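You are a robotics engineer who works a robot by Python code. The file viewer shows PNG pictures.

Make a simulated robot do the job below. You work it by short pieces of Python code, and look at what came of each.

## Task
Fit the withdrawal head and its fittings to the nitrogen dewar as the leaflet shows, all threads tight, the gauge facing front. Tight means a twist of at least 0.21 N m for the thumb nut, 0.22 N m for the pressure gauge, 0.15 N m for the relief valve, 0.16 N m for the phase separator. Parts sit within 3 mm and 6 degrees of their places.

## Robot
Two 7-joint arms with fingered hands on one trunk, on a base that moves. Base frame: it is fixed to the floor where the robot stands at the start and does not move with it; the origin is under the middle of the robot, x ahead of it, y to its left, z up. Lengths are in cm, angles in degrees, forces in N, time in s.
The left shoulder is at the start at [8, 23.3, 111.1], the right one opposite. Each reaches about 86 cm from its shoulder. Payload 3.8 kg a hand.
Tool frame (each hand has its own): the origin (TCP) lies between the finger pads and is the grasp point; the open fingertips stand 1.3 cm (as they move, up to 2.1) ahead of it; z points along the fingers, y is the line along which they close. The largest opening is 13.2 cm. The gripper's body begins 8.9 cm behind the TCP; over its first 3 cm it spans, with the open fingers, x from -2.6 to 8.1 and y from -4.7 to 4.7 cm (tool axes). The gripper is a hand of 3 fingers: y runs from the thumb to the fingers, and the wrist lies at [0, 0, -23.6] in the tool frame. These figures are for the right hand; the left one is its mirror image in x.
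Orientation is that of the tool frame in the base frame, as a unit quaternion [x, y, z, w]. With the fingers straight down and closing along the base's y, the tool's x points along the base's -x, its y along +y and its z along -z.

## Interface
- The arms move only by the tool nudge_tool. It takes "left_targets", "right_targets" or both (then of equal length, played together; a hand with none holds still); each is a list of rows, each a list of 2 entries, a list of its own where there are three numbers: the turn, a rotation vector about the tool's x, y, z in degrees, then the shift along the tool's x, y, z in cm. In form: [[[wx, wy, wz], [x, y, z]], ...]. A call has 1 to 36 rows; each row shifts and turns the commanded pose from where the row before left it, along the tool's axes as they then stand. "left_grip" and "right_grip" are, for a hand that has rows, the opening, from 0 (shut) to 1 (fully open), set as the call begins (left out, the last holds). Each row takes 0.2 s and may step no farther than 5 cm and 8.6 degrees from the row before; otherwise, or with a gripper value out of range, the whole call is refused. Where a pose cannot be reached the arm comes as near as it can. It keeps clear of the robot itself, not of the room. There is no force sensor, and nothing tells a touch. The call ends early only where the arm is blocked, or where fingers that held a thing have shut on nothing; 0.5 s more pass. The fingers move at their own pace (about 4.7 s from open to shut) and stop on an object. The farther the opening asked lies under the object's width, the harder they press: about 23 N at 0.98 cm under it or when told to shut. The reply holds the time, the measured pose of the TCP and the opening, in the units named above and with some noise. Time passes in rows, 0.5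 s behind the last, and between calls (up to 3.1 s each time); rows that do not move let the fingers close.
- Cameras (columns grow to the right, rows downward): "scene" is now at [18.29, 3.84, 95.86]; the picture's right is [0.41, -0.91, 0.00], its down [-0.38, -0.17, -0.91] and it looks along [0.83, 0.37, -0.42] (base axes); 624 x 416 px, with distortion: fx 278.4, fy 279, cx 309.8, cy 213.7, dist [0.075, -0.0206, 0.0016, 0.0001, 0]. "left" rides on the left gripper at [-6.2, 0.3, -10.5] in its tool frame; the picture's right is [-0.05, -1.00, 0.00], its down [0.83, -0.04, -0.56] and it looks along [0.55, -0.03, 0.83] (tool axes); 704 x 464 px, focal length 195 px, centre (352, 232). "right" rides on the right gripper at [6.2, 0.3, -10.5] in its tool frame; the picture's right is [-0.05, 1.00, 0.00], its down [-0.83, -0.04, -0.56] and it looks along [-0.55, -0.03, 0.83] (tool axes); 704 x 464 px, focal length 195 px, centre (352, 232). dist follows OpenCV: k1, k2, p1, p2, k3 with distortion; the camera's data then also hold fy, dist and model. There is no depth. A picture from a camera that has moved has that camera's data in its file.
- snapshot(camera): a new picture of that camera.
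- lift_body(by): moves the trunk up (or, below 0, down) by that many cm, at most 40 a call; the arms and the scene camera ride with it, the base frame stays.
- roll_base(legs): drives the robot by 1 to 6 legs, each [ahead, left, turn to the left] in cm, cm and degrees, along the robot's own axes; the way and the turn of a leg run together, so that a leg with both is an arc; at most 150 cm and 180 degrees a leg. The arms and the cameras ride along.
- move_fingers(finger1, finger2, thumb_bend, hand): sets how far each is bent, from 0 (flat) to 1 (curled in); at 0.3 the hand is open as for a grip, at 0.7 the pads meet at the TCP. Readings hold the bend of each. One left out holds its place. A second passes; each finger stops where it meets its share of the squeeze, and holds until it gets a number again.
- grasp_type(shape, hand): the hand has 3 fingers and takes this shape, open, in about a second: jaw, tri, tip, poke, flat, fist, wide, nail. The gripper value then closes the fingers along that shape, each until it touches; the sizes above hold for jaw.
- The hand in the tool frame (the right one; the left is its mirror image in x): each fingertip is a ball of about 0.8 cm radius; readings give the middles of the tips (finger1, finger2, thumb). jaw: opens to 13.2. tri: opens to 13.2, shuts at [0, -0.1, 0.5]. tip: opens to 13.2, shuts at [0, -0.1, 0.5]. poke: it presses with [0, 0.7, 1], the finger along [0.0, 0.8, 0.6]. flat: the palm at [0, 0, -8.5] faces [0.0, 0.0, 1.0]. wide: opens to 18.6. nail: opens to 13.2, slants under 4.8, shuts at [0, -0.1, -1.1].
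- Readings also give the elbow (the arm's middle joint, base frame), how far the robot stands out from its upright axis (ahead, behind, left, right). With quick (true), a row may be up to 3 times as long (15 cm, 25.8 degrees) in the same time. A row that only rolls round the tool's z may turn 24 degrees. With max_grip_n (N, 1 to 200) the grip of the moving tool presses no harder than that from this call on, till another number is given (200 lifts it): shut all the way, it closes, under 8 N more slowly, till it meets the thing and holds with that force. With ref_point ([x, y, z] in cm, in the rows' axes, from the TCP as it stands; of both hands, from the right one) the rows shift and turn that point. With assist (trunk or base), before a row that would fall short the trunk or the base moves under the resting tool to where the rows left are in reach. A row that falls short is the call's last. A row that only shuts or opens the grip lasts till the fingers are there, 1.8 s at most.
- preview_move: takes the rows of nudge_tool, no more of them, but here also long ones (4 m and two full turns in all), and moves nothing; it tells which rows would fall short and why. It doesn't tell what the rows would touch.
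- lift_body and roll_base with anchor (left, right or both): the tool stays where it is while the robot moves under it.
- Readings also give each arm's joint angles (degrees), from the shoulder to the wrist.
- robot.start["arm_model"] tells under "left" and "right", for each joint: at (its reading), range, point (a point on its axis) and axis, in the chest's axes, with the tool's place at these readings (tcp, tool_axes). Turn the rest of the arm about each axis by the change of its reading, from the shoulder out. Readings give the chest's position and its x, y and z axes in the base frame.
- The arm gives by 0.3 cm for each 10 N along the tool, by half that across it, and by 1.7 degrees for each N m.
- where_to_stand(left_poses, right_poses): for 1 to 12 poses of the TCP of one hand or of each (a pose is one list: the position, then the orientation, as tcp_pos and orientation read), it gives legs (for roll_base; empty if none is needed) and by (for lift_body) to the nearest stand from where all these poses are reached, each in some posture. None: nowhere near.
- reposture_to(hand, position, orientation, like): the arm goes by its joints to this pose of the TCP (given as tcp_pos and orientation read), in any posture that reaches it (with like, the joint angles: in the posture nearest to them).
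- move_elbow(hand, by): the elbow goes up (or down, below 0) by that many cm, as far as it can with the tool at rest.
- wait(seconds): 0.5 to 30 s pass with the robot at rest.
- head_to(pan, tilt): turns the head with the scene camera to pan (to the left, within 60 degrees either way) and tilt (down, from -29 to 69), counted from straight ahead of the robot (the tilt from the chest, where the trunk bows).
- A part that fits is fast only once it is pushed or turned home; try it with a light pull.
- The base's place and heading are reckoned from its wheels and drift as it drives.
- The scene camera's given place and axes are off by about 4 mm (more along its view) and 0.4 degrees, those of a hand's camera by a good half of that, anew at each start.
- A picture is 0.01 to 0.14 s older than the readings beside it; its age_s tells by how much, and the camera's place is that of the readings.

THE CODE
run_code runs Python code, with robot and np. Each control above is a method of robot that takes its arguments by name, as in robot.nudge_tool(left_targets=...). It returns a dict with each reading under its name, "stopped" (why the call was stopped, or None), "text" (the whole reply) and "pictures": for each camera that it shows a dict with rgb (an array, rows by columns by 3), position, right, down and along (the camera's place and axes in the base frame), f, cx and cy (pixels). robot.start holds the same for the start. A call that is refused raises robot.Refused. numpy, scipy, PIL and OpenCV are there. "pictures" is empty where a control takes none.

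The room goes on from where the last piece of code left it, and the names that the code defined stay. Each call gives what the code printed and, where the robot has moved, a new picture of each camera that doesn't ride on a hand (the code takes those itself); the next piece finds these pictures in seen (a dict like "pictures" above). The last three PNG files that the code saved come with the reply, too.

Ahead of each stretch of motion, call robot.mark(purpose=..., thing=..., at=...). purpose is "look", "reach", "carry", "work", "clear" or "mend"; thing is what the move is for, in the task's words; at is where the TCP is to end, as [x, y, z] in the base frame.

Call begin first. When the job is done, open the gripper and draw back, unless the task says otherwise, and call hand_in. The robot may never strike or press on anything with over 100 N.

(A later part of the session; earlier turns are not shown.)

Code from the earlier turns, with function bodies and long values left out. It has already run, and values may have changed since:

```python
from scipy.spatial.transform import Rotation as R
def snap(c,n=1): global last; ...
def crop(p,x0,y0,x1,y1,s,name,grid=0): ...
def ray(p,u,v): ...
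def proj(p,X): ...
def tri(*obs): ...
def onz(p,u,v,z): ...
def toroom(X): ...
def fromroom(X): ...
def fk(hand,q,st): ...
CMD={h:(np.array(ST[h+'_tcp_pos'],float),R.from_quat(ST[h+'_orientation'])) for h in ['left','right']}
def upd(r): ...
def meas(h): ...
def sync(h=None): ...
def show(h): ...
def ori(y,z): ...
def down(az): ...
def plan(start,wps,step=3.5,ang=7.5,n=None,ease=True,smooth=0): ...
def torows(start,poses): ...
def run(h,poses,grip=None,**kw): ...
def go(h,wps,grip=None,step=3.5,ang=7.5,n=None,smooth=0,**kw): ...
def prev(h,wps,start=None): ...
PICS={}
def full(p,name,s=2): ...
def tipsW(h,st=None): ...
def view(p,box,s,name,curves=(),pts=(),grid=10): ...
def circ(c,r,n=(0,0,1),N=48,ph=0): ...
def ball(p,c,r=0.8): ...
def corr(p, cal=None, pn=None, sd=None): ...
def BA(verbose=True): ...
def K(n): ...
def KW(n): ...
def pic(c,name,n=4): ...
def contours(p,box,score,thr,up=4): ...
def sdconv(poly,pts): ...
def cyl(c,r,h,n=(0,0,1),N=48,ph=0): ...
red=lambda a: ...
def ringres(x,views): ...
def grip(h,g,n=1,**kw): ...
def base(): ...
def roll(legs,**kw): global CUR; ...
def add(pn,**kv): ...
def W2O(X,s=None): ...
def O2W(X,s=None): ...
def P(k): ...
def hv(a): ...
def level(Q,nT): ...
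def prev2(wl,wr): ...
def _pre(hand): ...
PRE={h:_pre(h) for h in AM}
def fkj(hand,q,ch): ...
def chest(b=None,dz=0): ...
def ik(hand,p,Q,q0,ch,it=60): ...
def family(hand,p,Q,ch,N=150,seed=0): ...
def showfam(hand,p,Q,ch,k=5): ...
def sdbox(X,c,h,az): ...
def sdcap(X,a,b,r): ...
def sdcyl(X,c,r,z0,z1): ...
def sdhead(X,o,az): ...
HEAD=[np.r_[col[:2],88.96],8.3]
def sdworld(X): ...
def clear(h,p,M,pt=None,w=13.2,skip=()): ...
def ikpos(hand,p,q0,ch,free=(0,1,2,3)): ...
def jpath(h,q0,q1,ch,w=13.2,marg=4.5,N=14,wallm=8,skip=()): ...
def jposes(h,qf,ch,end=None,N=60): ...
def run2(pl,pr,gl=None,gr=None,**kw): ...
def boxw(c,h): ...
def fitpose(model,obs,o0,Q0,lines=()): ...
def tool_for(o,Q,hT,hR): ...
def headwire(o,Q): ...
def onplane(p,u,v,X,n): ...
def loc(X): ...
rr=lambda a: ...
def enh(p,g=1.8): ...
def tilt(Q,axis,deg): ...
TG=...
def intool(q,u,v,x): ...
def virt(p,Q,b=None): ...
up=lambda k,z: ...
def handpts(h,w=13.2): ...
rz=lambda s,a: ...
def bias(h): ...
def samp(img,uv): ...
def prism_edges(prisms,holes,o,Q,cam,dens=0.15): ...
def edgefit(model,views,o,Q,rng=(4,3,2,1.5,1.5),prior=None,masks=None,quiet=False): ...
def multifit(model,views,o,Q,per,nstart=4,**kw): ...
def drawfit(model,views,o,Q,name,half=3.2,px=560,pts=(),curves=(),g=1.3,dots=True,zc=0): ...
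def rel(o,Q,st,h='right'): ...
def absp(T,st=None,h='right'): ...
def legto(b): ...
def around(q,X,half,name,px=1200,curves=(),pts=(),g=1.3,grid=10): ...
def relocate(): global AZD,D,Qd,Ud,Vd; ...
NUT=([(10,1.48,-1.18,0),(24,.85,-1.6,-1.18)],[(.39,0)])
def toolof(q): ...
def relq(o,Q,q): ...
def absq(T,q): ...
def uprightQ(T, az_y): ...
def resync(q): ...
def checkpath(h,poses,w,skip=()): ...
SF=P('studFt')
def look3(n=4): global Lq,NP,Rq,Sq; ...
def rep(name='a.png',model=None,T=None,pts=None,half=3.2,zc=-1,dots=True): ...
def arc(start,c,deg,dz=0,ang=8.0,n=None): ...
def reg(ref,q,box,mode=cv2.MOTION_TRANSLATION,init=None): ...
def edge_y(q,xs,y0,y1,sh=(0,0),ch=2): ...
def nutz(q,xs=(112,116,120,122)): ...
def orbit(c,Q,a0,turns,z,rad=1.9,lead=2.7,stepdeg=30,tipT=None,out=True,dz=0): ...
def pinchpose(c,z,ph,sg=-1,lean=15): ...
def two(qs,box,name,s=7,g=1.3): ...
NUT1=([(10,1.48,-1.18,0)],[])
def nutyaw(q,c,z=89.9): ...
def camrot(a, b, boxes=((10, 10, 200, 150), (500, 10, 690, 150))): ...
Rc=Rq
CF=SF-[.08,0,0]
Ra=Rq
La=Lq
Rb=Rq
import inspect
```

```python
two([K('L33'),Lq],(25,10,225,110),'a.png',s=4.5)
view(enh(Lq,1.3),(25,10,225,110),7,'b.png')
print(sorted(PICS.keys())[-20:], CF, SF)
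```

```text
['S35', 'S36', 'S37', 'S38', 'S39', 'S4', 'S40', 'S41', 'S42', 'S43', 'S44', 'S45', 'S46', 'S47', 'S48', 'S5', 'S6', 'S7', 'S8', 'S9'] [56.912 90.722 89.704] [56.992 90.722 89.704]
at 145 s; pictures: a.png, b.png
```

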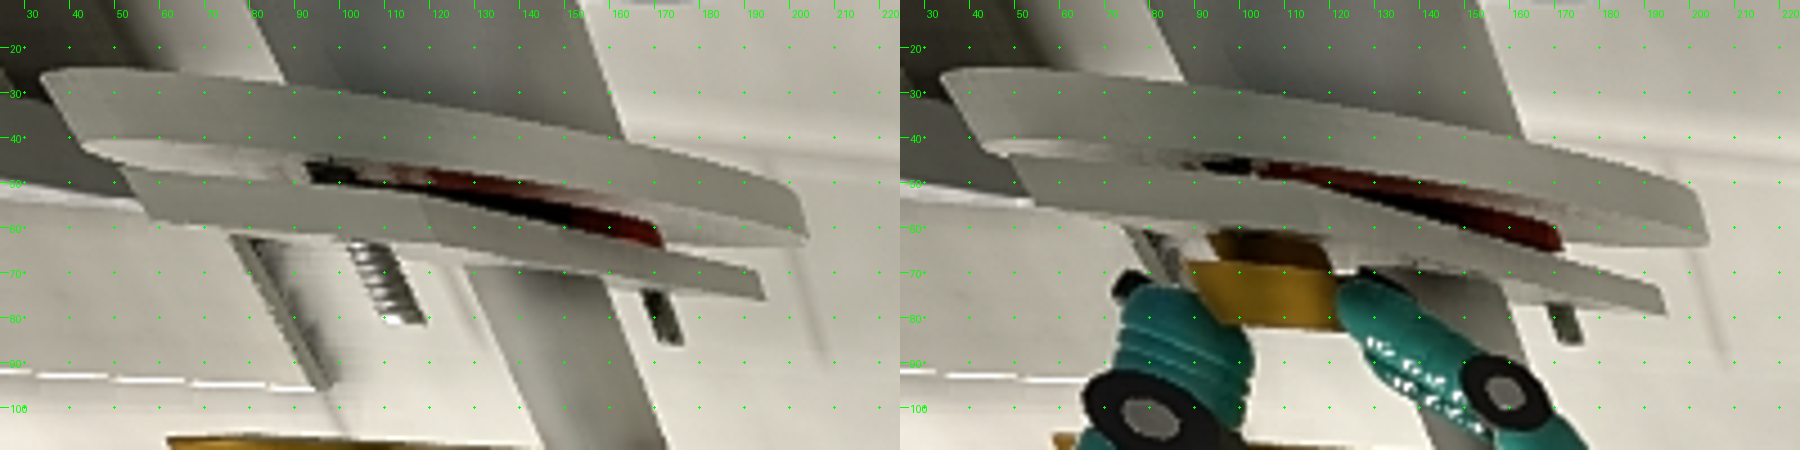

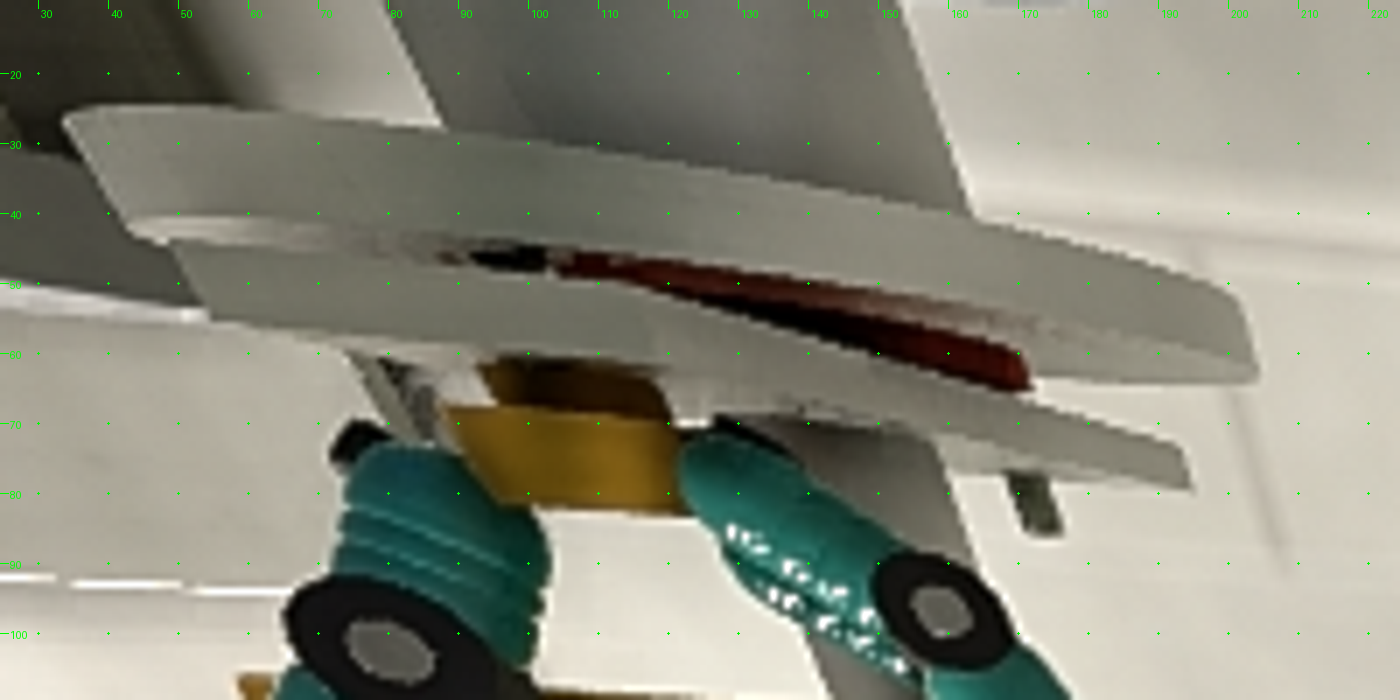

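```python
robot.mark(purpose='clear',thing='front thumb nut',at=[float(v) for v in CMD['right'][0]])
grip('right',4.2/13.2,1)
look3()
print(reg(PICS['S33'],Sq,(405,340,450,405)), nutz(Lq))
o,Qn=nutyaw(Rq,CF);print(o)
two([K('L33'),Lq],(25,10,225,110),'a.png',s=4.5)
view(enh(Lq,1.3),(25,10,225,110),7,'b.png')
```

```text
t=146.0 right pos [56.86 90.71 90.23] y [0.365 0.931 0.   ] z [ 0.241 -0.094 -0.966] w 4.31 q [83.7, 29.6, -72.5, 98.7, 69.8, -99.8, 45.2] elb [60.92, 64.4, 114.07]
   tips [[1.21, 2.9, 0.61], [-1.23, 3.06, 0.5], [0.02, -2.98, 0.35]] bend [0.57, 0.56, 0.57] err [0.09 0.03 0.1 ] [ 0.03  0.02 -0.11]
pic 49 tool [56.71 90.73 90.23] err [-0.06  0.05  0.1 ] [ 0.07 -0.01  0.02]
[ 0.995 14.422] 89.868
fit [57.04 90.8  89.9 ] axis tilt deg [-0.   1.3] yaw 11.7 inl 72 / 86 shift [] sd [0.02 0.01 0.03 0.66 0.26 1.5 ]
yaw mod 36: 11.7
[57.038 90.804 89.897]
at 146 s; pictures: scene, a.png, b.png
```

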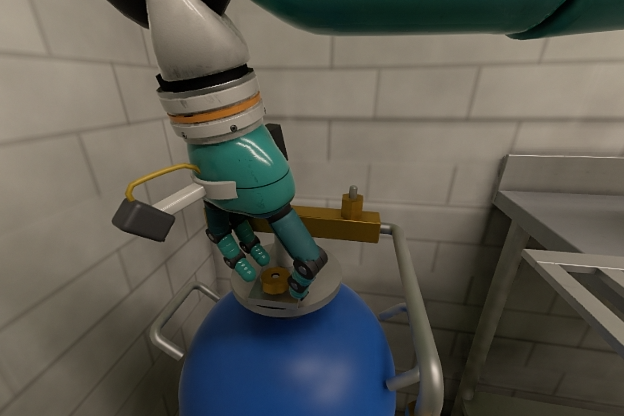

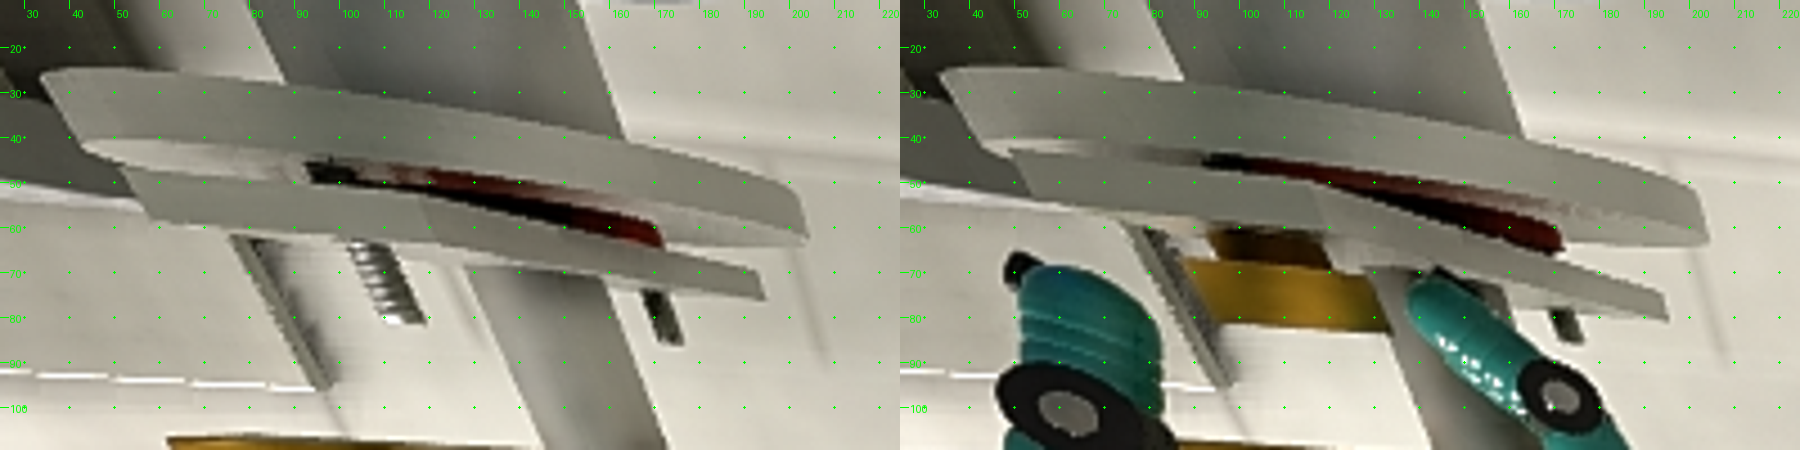

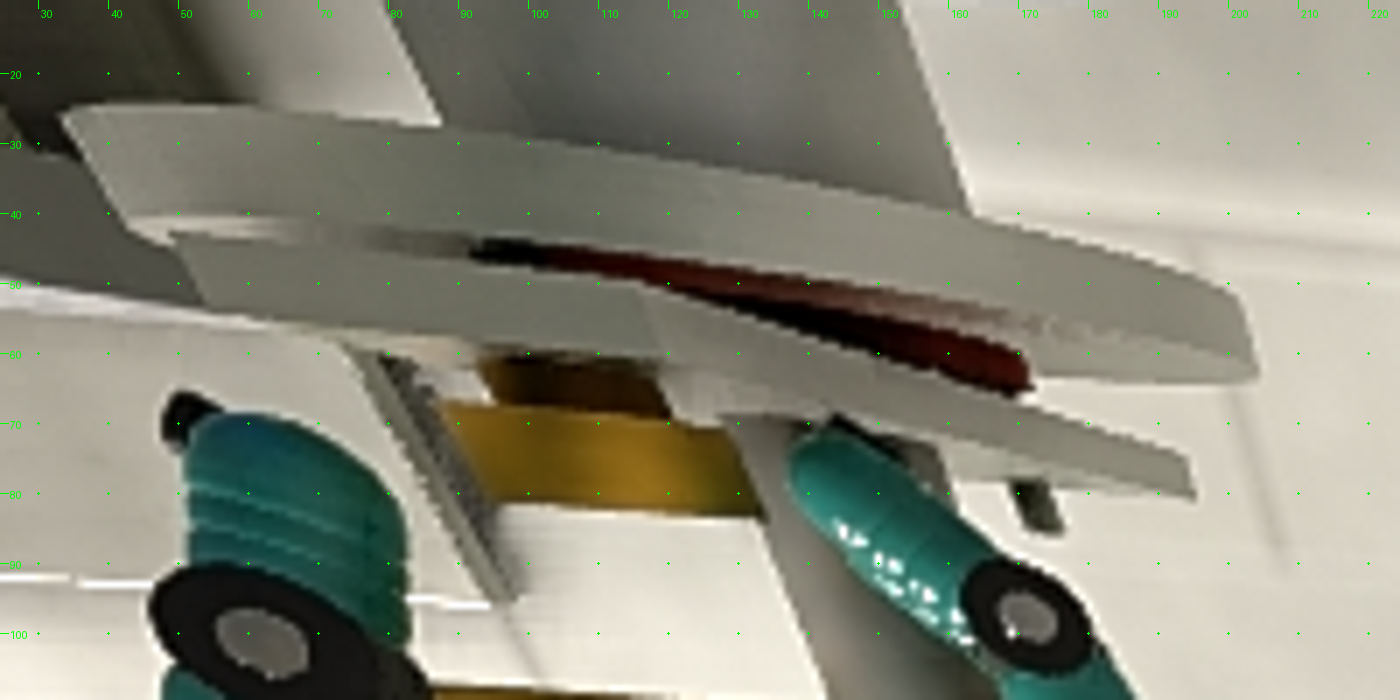

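```python
p,Q=CMD['right'];tgt=p-Q.apply([0,0,1.0])
robot.mark(purpose='clear',thing='front thumb nut',at=[float(v) for v in tgt])
go('right',[(tgt,Q)],n=2)
look3()
print(reg(PICS['S33'],Sq,(405,340,450,405)), nutz(Lq))
o,Qn=nutyaw(Rq,CF);print(o)
two([K('L33'),Lq],(25,10,225,110),'a.png',s=4.5)
view(enh(Lq,1.3),(25,10,225,110),7,'b.png')
for i in range(34,51):
    try: print(i,reg(PICS['S33'],PICS[f'S{i}'],(405,340,450,405)).round(1), nutz(K(f'L{i}')), np.round(PICS[f'S{i}']['st']['right_tcp_pos'],2),PICS[f'S{i}']['st']['right_gripper_width'],PICS[f'S{i}']['st']['t'])
    except Exception as e: print(i,e)
```

```text
t=146.8 right pos [56.6  90.67 91.32] y [0.365 0.931 0.   ] z [ 0.241 -0.094 -0.966] w 4.24 q [85.2, 29.8, -72.6, 99.1, 71.4, -99.9, 45.7] elb [60.96, 64.83, 115.02]
   tips [[1.21, 2.9, 0.61], [-1.22, 2.98, 0.48], [0.02, -2.98, 0.35]] bend [0.57, 0.57, 0.57] err [ 0.08 -0.11  0.22] [ 0.03  0.02 -0.11]
pic 50 tool [56.57 90.92 91.33] err [0.05 0.14 0.23] [0.16 0.01 0.02]
[ 1.012 14.497] 89.871
fit [57.05 90.89 90.08] axis tilt deg [-0.   0.2] yaw 13.2 inl 72 / 86 shift [] sd [0.02 0.01 0.03 0.45 0.25 1.42]
yaw mod 36: 13.2
[57.05  90.892 90.084]
34 [-0.1 -0. ] 89.969 [56.84 90.33 91.94] 2.09 102.6
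35 [-0.1 -0.1] 90.706 [57.02 90.39 91.04] 2.09 104.0
36 [-0.1 -0.1] 90.517 [57.15 90.27 90.7 ] 2.09 105.1
37 [-0.5 -0.3] 90.38 [56.99 90.32 90.45] 2.22 106.4
38 [-0.3 -0.3] 90.394 [56.62 90.82 90.5 ] 2.22 108.8
39 [0.1 0.7] 90.395 [56.73 90.73 90.71] 2.19 110.0
40 [-0.9  0.4] 90.294 [55.8  92.75 90.21] 6.68 115.4
41 [-1.2  0.1] 90.131 [55.82 92.81 90.  ] 6.73 121.9
42 [-1.  -0.6] 89.955 [55.97 92.99 89.83] 6.72 127.2
43 [1.5 1. ] 90.46 [57.07 90.69 89.98] 2.1 134.1
44 [4.1 5.6] 89.879 [56.89 90.76 89.87] 2.17 138.1
45 [1.4 5.9] 89.877 [56.86 90.77 90.08] 3.26 140.2
46 [0.8 7.1] 90.019 [56.96 90.66 90.39] 2.12 143.1
47 [2.4 9.4] 89.867 [56.75 90.67 90.34] 2.07 144.8
48 [2.4 9.4] 89.869 [56.75 90.67 90.34] 2.07 144.8
49 [ 1.  14.4] 89.868 [56.86 90.71 90.23] 4.31 146.0
50 [ 1.  14.5] 89.871 [56.6  90.67 91.32] 4.24 146.8
at 147 s; pictures: scene, a.png, b.png
```

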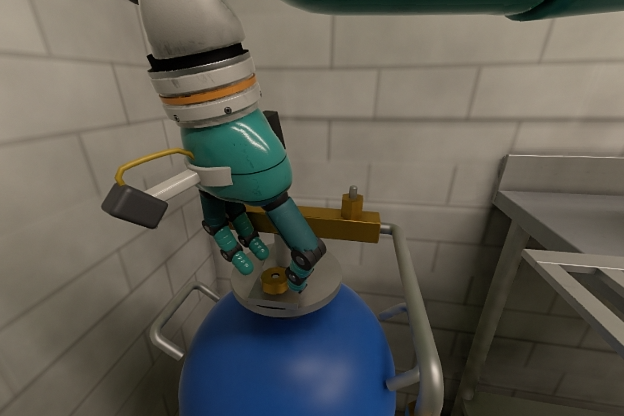

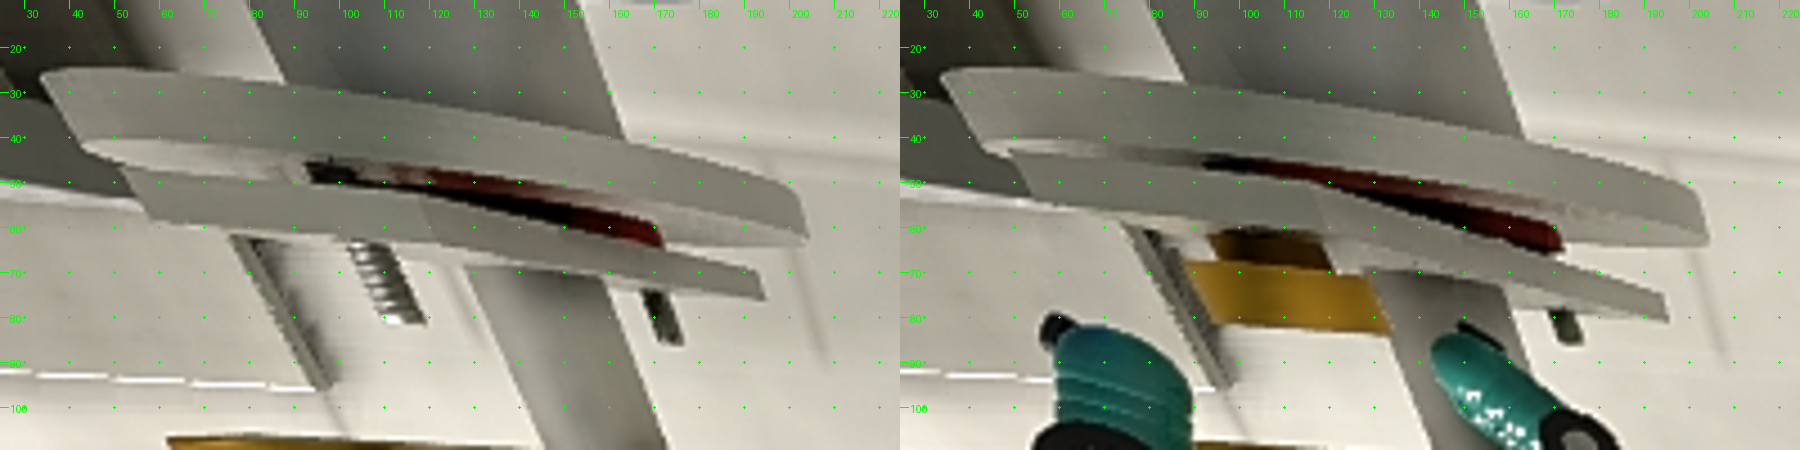

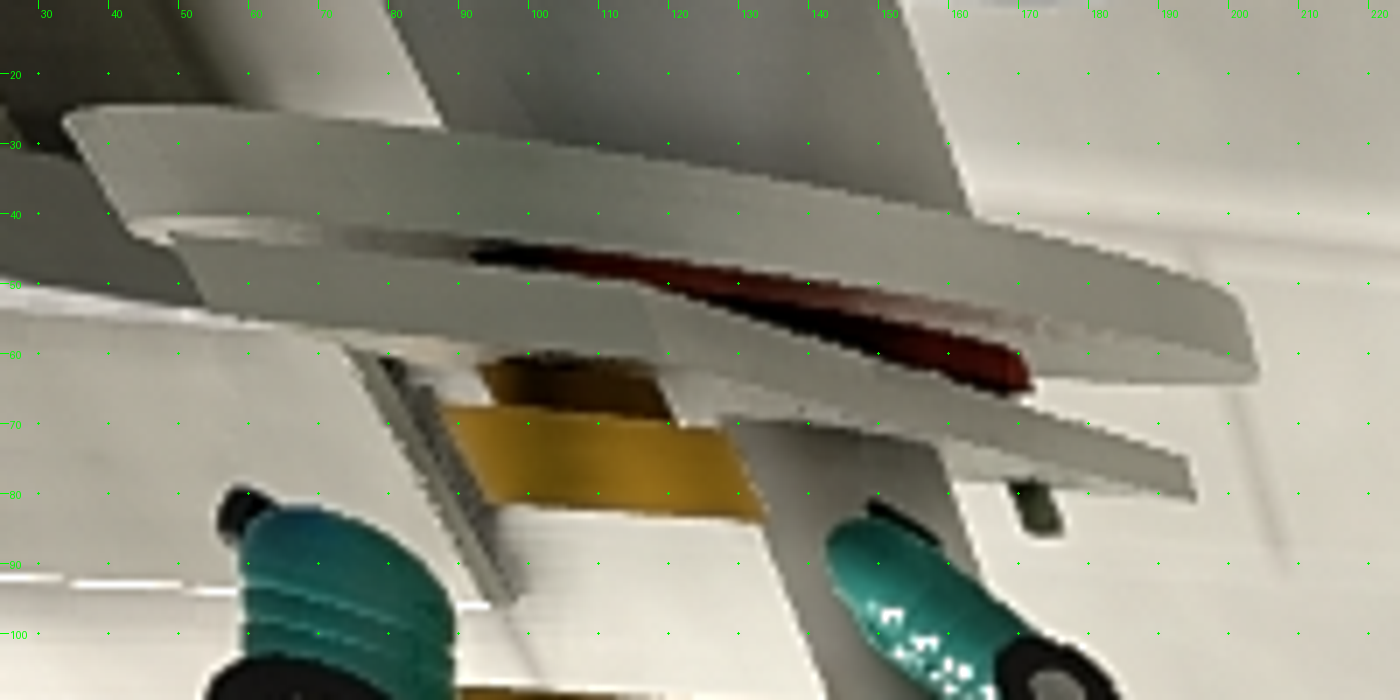

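```python
print(NUT,NUT1,HEAD)
two([K('S33'),Sq],(190,170,460,416),'a.png',s=3.5)
view(enh(Rq,1.4),(260,130,480,300),6,'b.png')
```

```text
([(10, 1.48, -1.18, 0), (24, 0.85, -1.6, -1.18)], [(0.39, 0)]) ([(10, 1.48, -1.18, 0)], []) [array([61.929, 91.479, 88.322]), np.float64(8.716465696190058)]
at 147 s; pictures: a.png, b.png
```

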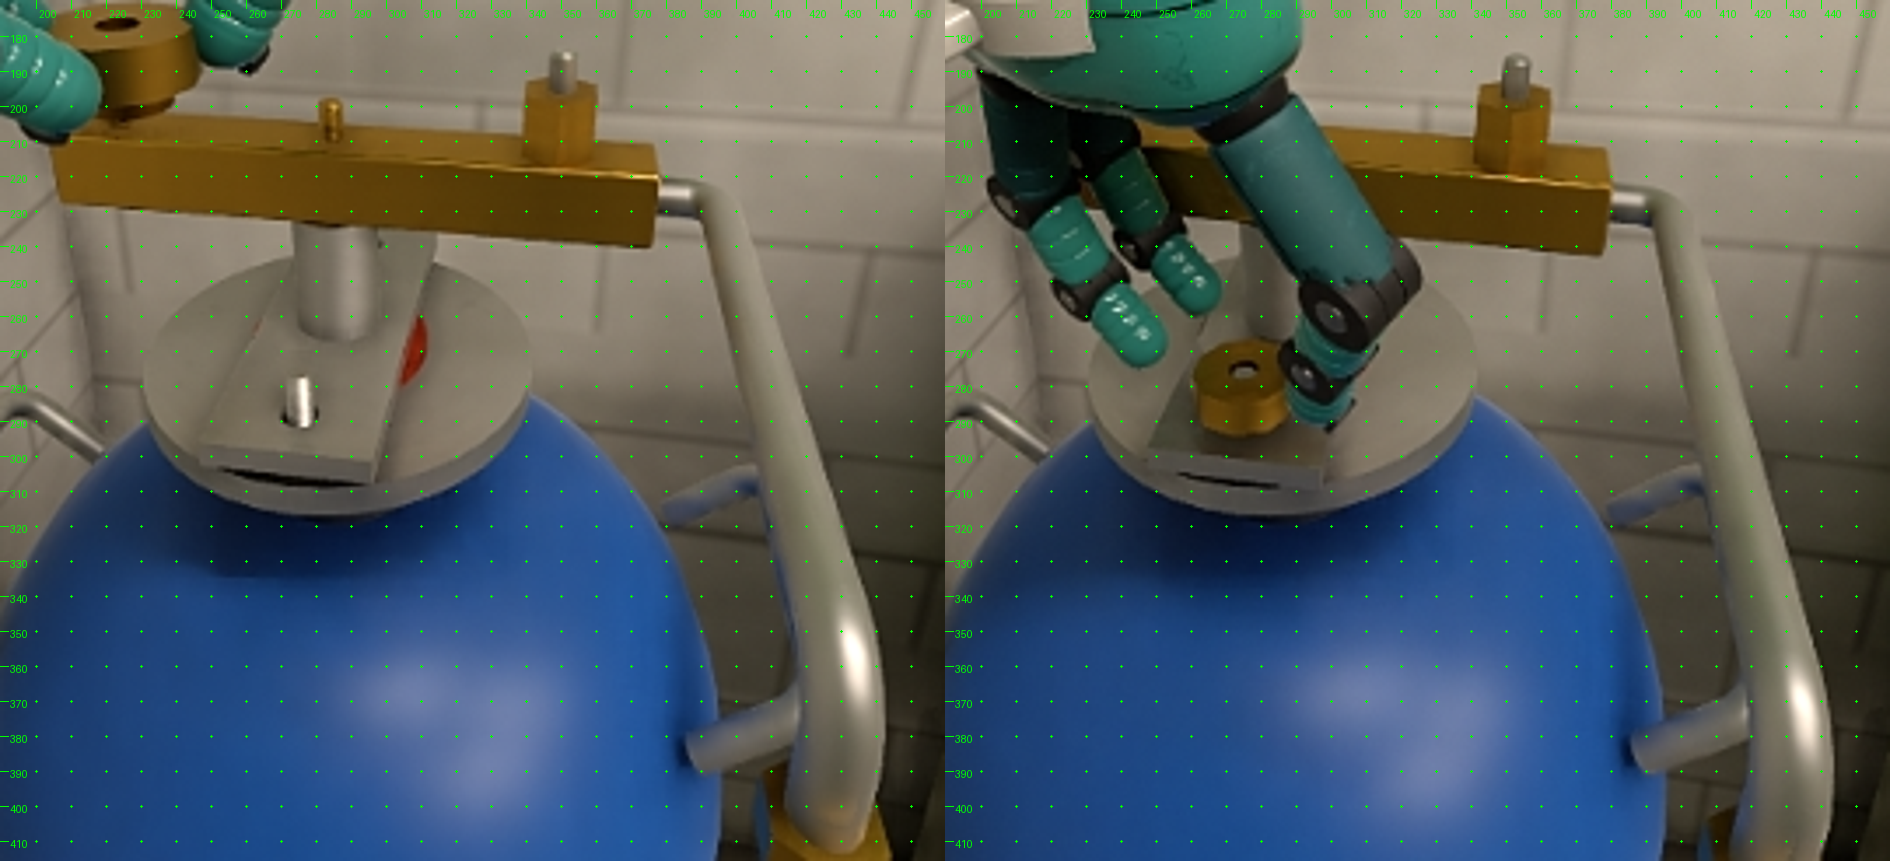

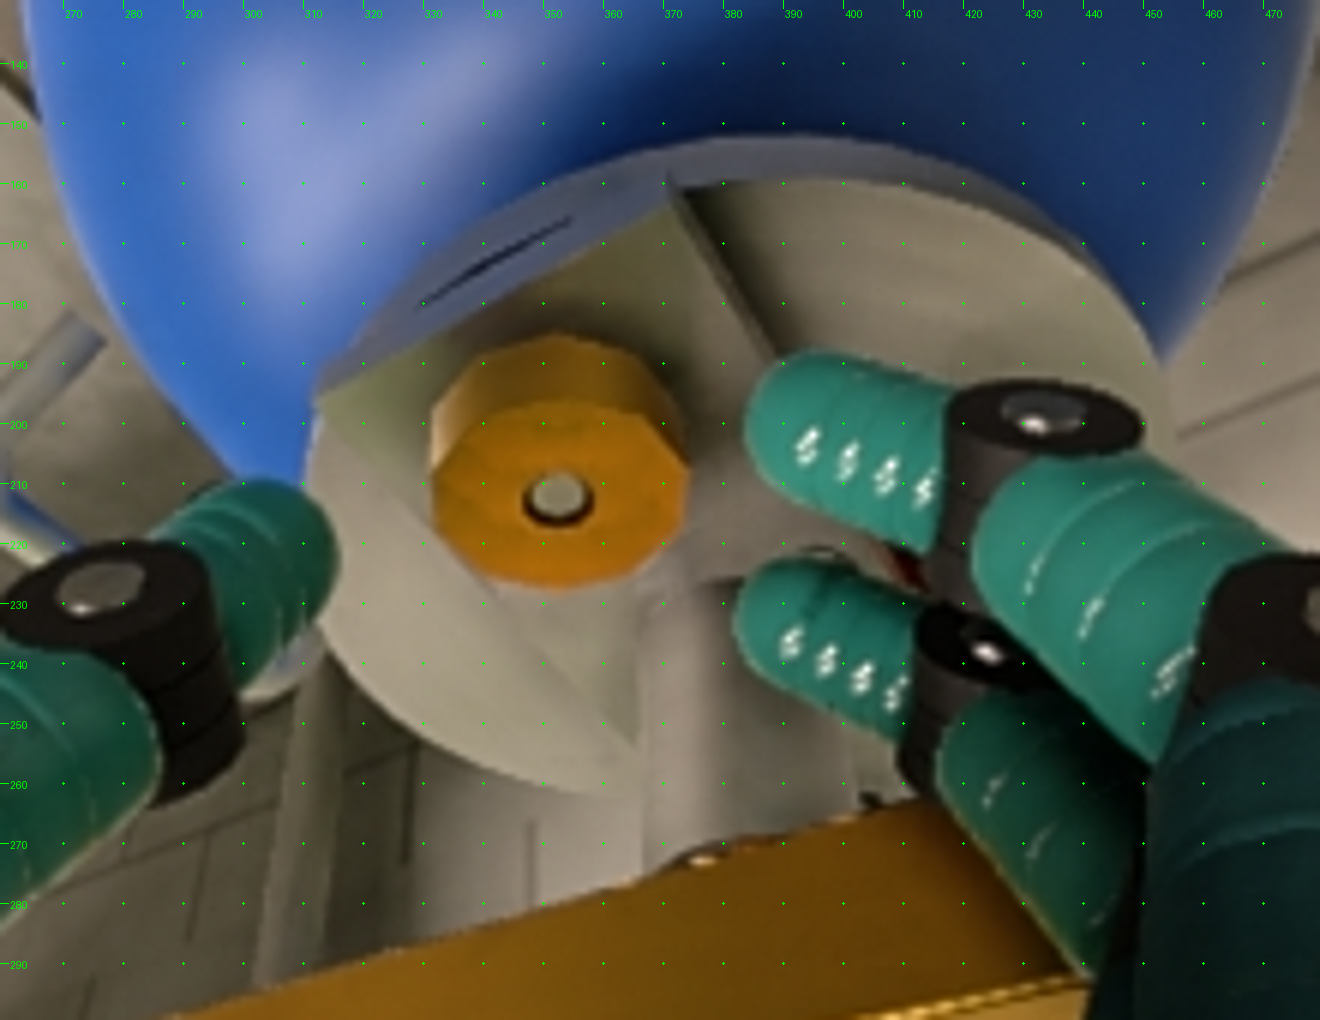

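```python
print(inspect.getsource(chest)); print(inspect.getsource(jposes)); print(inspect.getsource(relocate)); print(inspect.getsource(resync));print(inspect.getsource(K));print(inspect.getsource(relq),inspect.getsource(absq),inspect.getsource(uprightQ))
print(TG)
ch=chest() if len(inspect.signature(chest).parameters)==0 or all(p.default is not inspect._empty for p in inspect.signature(chest).parameters.values()) else None
NL=P('nutL');SB=P('studBt');print(NL,toroom(NL),SB,PRE['right'][7])
for ph in (40,0,-40):
    p,Q=pinchpose(SB,89.55,ph,sg=1);print('back stud',ph,clear('right',p,Q.as_matrix(),None,3.4,skip=('studs',)));showfam('right',p,Q,ch,3)
for ph in (0,-30,-60,-90):
    p,Q=pinchpose(NL,87.1,ph,sg=1);print('tray',ph,clear('right',p,Q.as_matrix(),None,4.2,skip=('table',)));showfam('right',p,Q,ch,3)
```

```text
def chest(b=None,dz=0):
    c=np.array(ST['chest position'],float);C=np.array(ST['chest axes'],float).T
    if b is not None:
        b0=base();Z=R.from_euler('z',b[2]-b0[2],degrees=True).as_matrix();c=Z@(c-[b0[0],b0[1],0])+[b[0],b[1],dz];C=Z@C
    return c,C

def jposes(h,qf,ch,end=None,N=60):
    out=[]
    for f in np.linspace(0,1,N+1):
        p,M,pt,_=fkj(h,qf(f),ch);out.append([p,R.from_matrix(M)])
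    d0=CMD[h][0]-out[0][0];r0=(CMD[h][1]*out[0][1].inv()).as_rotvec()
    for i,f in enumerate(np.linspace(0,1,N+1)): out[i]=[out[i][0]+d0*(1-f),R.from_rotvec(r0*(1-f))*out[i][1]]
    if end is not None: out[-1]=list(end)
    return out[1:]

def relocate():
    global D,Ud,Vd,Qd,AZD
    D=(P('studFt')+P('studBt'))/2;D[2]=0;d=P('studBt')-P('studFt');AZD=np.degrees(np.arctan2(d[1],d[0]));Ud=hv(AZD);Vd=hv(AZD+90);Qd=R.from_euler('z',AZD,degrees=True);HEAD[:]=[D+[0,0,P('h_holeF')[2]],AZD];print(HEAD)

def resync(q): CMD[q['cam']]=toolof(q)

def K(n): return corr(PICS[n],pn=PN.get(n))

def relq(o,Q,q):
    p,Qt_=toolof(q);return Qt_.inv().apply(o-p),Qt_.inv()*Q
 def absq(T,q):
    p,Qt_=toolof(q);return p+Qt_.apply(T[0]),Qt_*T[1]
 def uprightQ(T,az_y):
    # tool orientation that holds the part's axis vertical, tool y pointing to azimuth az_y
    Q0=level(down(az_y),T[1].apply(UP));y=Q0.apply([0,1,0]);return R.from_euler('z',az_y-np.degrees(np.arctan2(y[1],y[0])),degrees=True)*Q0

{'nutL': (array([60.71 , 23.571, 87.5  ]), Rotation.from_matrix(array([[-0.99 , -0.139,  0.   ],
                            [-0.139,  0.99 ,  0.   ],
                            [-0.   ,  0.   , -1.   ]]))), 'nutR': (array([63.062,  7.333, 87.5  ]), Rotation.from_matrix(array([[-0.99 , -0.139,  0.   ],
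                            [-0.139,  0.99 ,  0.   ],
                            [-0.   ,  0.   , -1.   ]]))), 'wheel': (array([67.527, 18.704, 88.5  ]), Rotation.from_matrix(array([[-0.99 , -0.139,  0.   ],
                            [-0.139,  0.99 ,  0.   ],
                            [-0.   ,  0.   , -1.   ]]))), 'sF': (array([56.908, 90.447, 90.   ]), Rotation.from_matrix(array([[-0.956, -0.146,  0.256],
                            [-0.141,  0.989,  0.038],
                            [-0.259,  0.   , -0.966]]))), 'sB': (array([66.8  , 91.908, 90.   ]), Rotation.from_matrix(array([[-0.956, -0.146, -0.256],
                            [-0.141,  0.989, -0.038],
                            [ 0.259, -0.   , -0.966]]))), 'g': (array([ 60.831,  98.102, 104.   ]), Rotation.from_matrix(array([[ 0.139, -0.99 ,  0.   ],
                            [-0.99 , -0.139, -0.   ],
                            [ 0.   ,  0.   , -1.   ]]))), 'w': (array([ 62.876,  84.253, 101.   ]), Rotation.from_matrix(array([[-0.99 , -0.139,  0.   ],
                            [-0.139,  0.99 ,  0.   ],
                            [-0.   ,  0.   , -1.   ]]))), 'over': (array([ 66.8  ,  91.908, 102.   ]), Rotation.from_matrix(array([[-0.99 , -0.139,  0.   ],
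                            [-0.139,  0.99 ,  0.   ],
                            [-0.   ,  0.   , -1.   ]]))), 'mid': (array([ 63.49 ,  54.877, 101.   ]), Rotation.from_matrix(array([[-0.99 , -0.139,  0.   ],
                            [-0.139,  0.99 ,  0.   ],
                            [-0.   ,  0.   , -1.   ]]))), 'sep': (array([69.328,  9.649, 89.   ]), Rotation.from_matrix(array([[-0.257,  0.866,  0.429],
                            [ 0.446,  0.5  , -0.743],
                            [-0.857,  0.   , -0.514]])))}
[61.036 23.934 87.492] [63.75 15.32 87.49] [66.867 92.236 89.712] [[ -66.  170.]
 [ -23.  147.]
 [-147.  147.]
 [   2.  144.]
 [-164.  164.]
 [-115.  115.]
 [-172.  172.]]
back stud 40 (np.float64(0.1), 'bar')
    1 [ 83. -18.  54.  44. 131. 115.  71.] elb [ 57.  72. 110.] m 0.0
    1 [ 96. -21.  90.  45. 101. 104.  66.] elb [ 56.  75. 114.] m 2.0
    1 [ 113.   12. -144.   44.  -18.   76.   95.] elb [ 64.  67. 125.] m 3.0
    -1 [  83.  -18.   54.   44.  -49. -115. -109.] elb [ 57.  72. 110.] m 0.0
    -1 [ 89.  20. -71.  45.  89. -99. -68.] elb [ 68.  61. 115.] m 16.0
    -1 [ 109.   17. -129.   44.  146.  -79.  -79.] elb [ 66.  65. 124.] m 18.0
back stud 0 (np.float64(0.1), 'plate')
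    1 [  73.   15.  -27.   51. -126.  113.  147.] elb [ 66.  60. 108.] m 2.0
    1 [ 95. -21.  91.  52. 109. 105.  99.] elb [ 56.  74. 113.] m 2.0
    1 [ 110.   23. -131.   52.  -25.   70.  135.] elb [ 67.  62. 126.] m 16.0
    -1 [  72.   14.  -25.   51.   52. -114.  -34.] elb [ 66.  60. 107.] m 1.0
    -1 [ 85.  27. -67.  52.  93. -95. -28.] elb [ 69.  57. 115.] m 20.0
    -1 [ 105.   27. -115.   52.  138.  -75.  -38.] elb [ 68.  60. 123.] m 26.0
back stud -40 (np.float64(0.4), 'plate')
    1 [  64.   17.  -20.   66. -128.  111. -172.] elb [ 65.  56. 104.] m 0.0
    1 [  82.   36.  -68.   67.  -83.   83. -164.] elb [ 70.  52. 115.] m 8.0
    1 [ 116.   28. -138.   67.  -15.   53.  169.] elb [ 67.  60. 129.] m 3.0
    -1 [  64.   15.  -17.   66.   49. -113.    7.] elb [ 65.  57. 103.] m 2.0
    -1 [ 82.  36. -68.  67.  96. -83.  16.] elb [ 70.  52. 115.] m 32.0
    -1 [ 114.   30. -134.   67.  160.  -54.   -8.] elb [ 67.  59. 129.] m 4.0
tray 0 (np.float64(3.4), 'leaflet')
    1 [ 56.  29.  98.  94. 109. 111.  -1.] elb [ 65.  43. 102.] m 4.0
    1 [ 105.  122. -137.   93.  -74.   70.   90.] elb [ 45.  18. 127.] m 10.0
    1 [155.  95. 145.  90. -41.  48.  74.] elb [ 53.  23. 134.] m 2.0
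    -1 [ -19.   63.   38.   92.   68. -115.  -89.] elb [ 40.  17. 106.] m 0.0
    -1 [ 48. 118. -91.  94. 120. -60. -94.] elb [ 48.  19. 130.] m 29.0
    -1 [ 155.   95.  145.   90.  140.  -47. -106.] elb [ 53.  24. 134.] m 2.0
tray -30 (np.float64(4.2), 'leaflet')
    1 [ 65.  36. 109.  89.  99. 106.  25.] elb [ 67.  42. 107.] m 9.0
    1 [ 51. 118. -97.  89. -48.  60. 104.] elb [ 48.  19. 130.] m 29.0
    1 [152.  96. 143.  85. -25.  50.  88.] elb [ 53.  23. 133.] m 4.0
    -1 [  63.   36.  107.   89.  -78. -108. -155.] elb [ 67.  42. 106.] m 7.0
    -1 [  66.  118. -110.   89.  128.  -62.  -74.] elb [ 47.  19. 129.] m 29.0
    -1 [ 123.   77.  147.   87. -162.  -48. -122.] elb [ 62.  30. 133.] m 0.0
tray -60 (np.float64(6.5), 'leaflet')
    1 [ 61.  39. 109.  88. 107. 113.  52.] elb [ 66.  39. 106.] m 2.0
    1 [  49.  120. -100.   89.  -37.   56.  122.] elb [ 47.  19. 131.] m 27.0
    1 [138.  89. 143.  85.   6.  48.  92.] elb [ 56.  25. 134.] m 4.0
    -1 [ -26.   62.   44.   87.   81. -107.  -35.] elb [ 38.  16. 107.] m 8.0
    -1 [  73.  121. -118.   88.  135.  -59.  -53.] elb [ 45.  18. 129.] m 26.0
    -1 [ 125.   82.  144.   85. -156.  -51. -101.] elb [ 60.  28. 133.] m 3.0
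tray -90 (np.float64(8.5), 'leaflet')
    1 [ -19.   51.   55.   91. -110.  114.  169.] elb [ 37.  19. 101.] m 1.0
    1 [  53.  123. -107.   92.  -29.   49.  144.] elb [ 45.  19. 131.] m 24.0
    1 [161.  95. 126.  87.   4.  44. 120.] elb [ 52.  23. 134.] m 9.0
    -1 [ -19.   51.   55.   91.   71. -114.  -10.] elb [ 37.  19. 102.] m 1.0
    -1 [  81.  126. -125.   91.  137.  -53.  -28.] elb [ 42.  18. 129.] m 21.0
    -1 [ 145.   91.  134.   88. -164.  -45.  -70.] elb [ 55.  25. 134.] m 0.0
at 147 s; pictures: none, as the robot has not moved
```

```python
pg,Qg=pinchpose(NL,87.1,-25,sg=1)
p0,Q0=CMD['right']
from scipy.spatial.transform import Slerp
sl=Slerp([0,1],R.concatenate([Q0,Qg]))
wps=[(np.array([54.8,90.0,97.0]),Q0),(np.array([54.5,85.0,100.0]),sl(.05)),(np.array([58,55,101.0]),sl(.5)),(np.array([60.3,30,98.0]),sl(.95)),(pg+[0,0,6],Qg)]
poses=plan(CMD['right'],wps,step=4.5,smooth=2)
print(len(poses));checkpath('right',poses,4.2)
r=robot.preview_move(right_targets=torows(CMD['right'],poses));print(r['text'])
```

```text
18
min clearance (np.float64(1.6), 'bar') [np.float64(1.6), np.float64(3.0), np.float64(4.6), np.float64(4.0), np.float64(4.6), np.float64(5.2), np.float64(8.1), np.float64(10.7), np.float64(10.7), np.float64(10.6), np.float64(10.3), np.float64(10.1), np.float64(7.6), np.float64(6.9), np.float64(6.6), np.float64(5.5), np.float64(4.6), np.float64(4.0)]
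every row is in reach
right fingertips at the last pose, as now bent (base frame): [[60.6, 27.0, 93.3], [62.8, 26.3, 92.8], [60.0, 21.0, 93.2]]
at 147 s; pictures: scene
```

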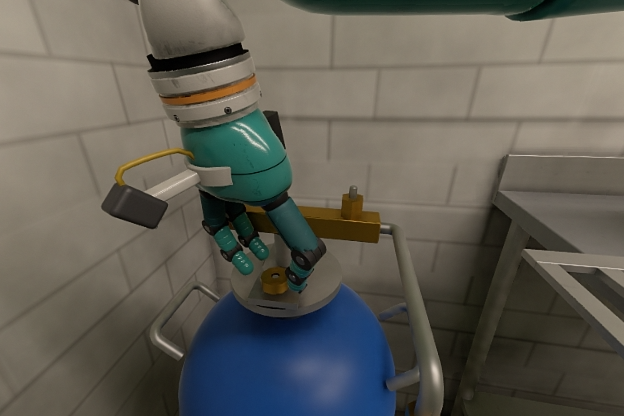

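```python
robot.mark(purpose='reach',thing='second thumb nut',at=[float(v) for v in pg])
run('right',poses,max_grip_n=12);show('right')
look3()
full(Rq,'a.png')
o,Qn=multifit(NUT,[Rq],NL,R.identity(),36,prior=np.array([1,1,.05,.5,.5,50]),rng=(6,4,3,2,1.5))
drawfit(NUT,[Rq],o,Qn,'b.png',px=800,pts=[NL])
```

```text
t=150.8 right pos [60.88 23.71 93.52] y [0.28  0.96  0.003] z [-0.246  0.075 -0.966] w 4.24 q [59.2, 124.7, -95.5, 92.1, 126.2, -70.0, -76.8] elb [41.04, 25.06, 132.07]
   tips [[1.21, 2.9, 0.61], [-1.22, 2.98, 0.48], [0.02, -2.98, 0.35]] bend [0.57, 0.57, 0.57] err [-0.25 -0.1  -0.03] [ 0.16 -0.17  0.03]
pic 51 tool [61.   23.85 93.57] err [-0.12  0.04  0.01] [ 0.17 -0.22 -0.1 ]
fit [61.1  23.81 87.59] axis tilt deg [-6.7  0.4] yaw 1.5 inl 89 / 89 shift [] sd [0.01 0.01 0.04 0.54 0.54 1.73]
at 151 s; pictures: scene, a.png, b.png
```

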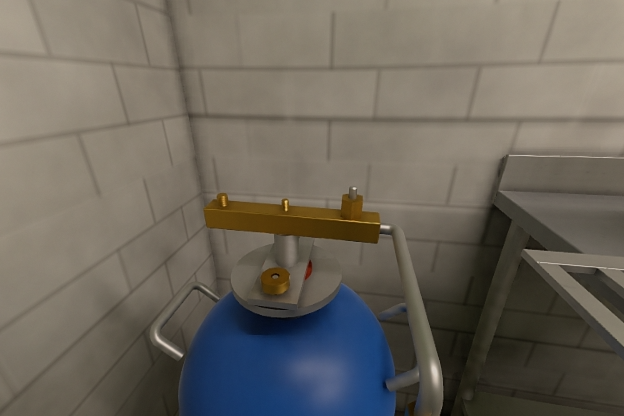

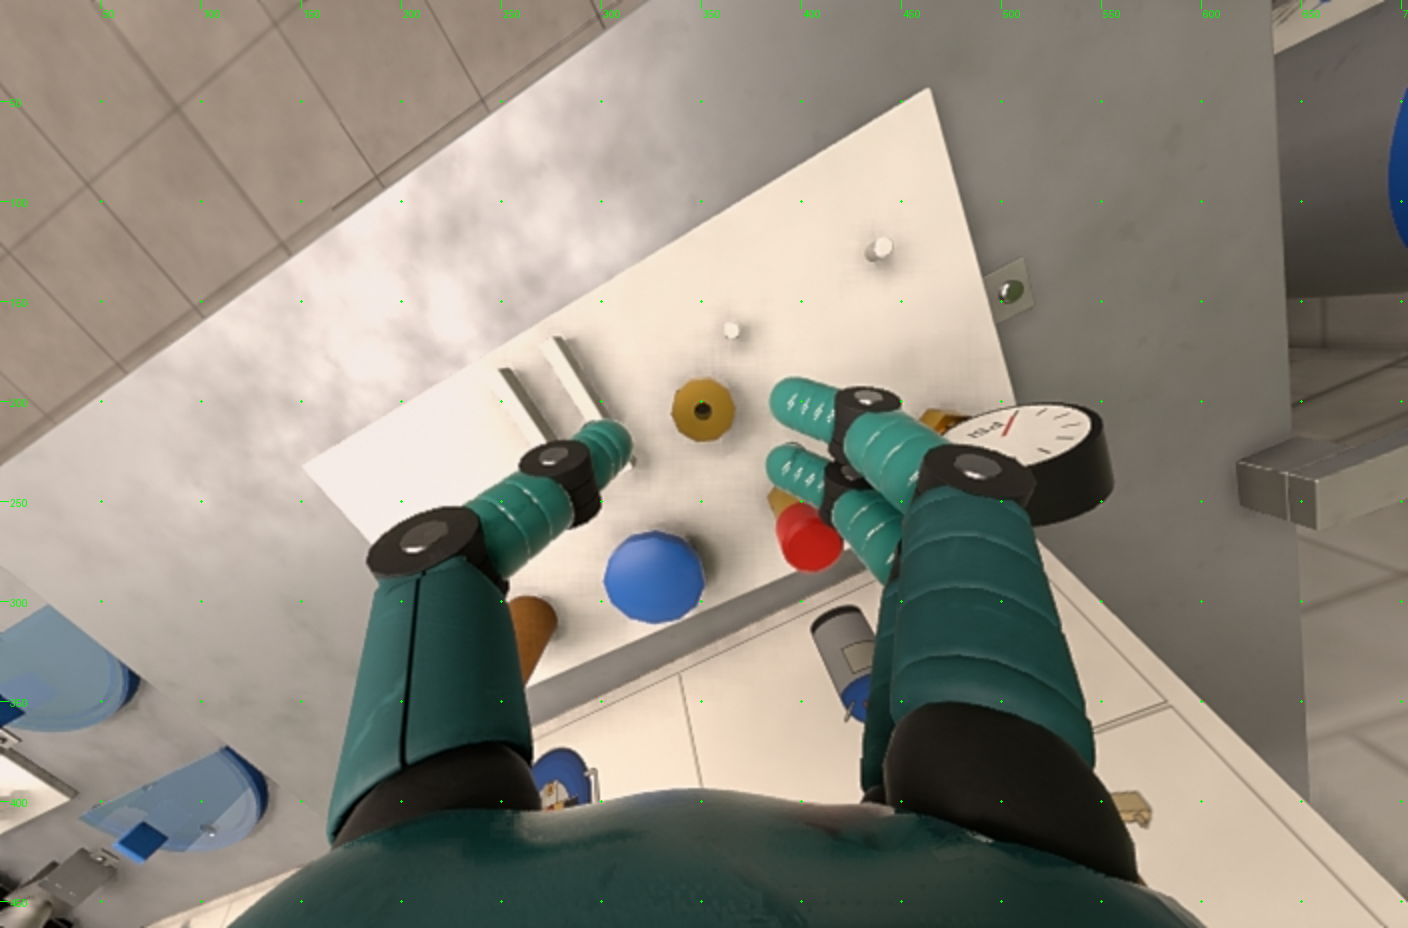

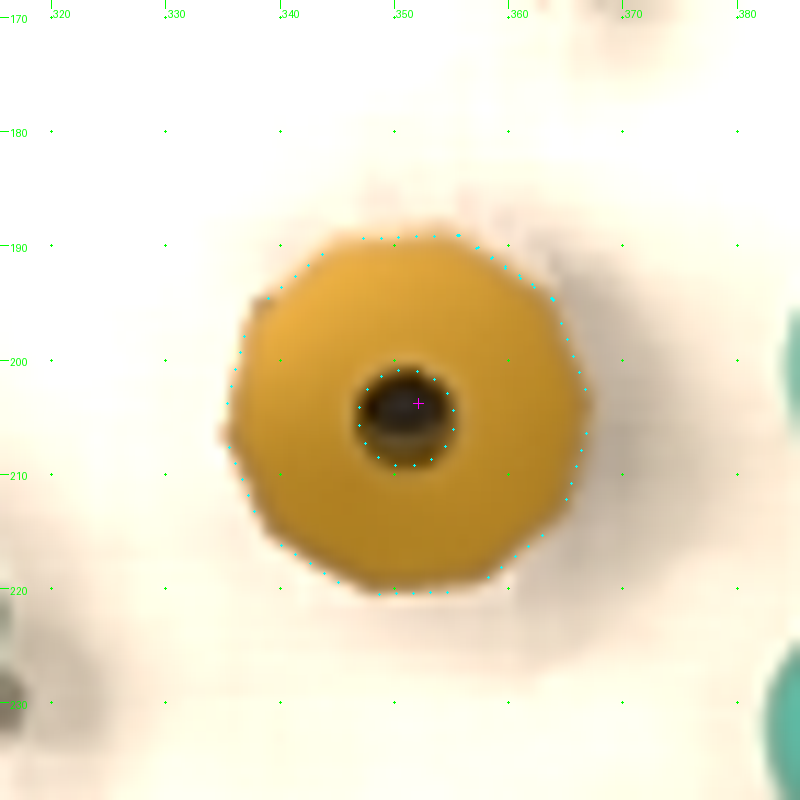

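```python
NLc=np.array([61.17,23.79,87.5]);pg,Qg=pinchpose(NLc,87.1,-8,sg=1)
robot.mark(purpose='reach',thing='second thumb nut',at=[float(v) for v in pg])
go('right',[(pg,Qg)],step=2.2)
look3()
full(Rq,'a.png')
o,Qn=multifit(NUT1,[Rq],NLc,R.identity(),36,prior=np.array([1,1,.1,.1,.1,50]),rng=(6,4,3,2,1.5))
print('in tool',relq(o-[0,0,.4],Qn,Rq)[0])
drawfit(NUT1,[Rq],o,Qn,'b.png',px=800,pts=[NLc])
```

```text
t=152.1 right pos [61.21 23.79 87.58] y [-0.008  1.     0.003] z [-0.262  0.001 -0.965] w 4.24 q [56.8, 117.7, -99.4, 92.1, 121.9, -61.9, -88.9] elb [44.67, 25.51, 129.48]
   tips [[1.21, 2.9, 0.61], [-1.22, 2.98, 0.48], [0.02, -2.98, 0.35]] bend [0.57, 0.57, 0.57] err [-0.08  0.09  0.03] [ 0.17  0.18 -0.28]
pic 52 tool [61.17 23.91 87.53] err [-0.12  0.21 -0.03] [ 0.22  0.21 -0.22]
fit [61.16 23.88 87.52] axis tilt deg [-0.  0.] yaw 39.6 inl 72 / 83 shift [] sd [0.01 0.01 0.03 0.1  0.11 0.92]
in tool [-0.095 -0.035  0.395]
at 152 s; pictures: scene, a.png, b.png
```

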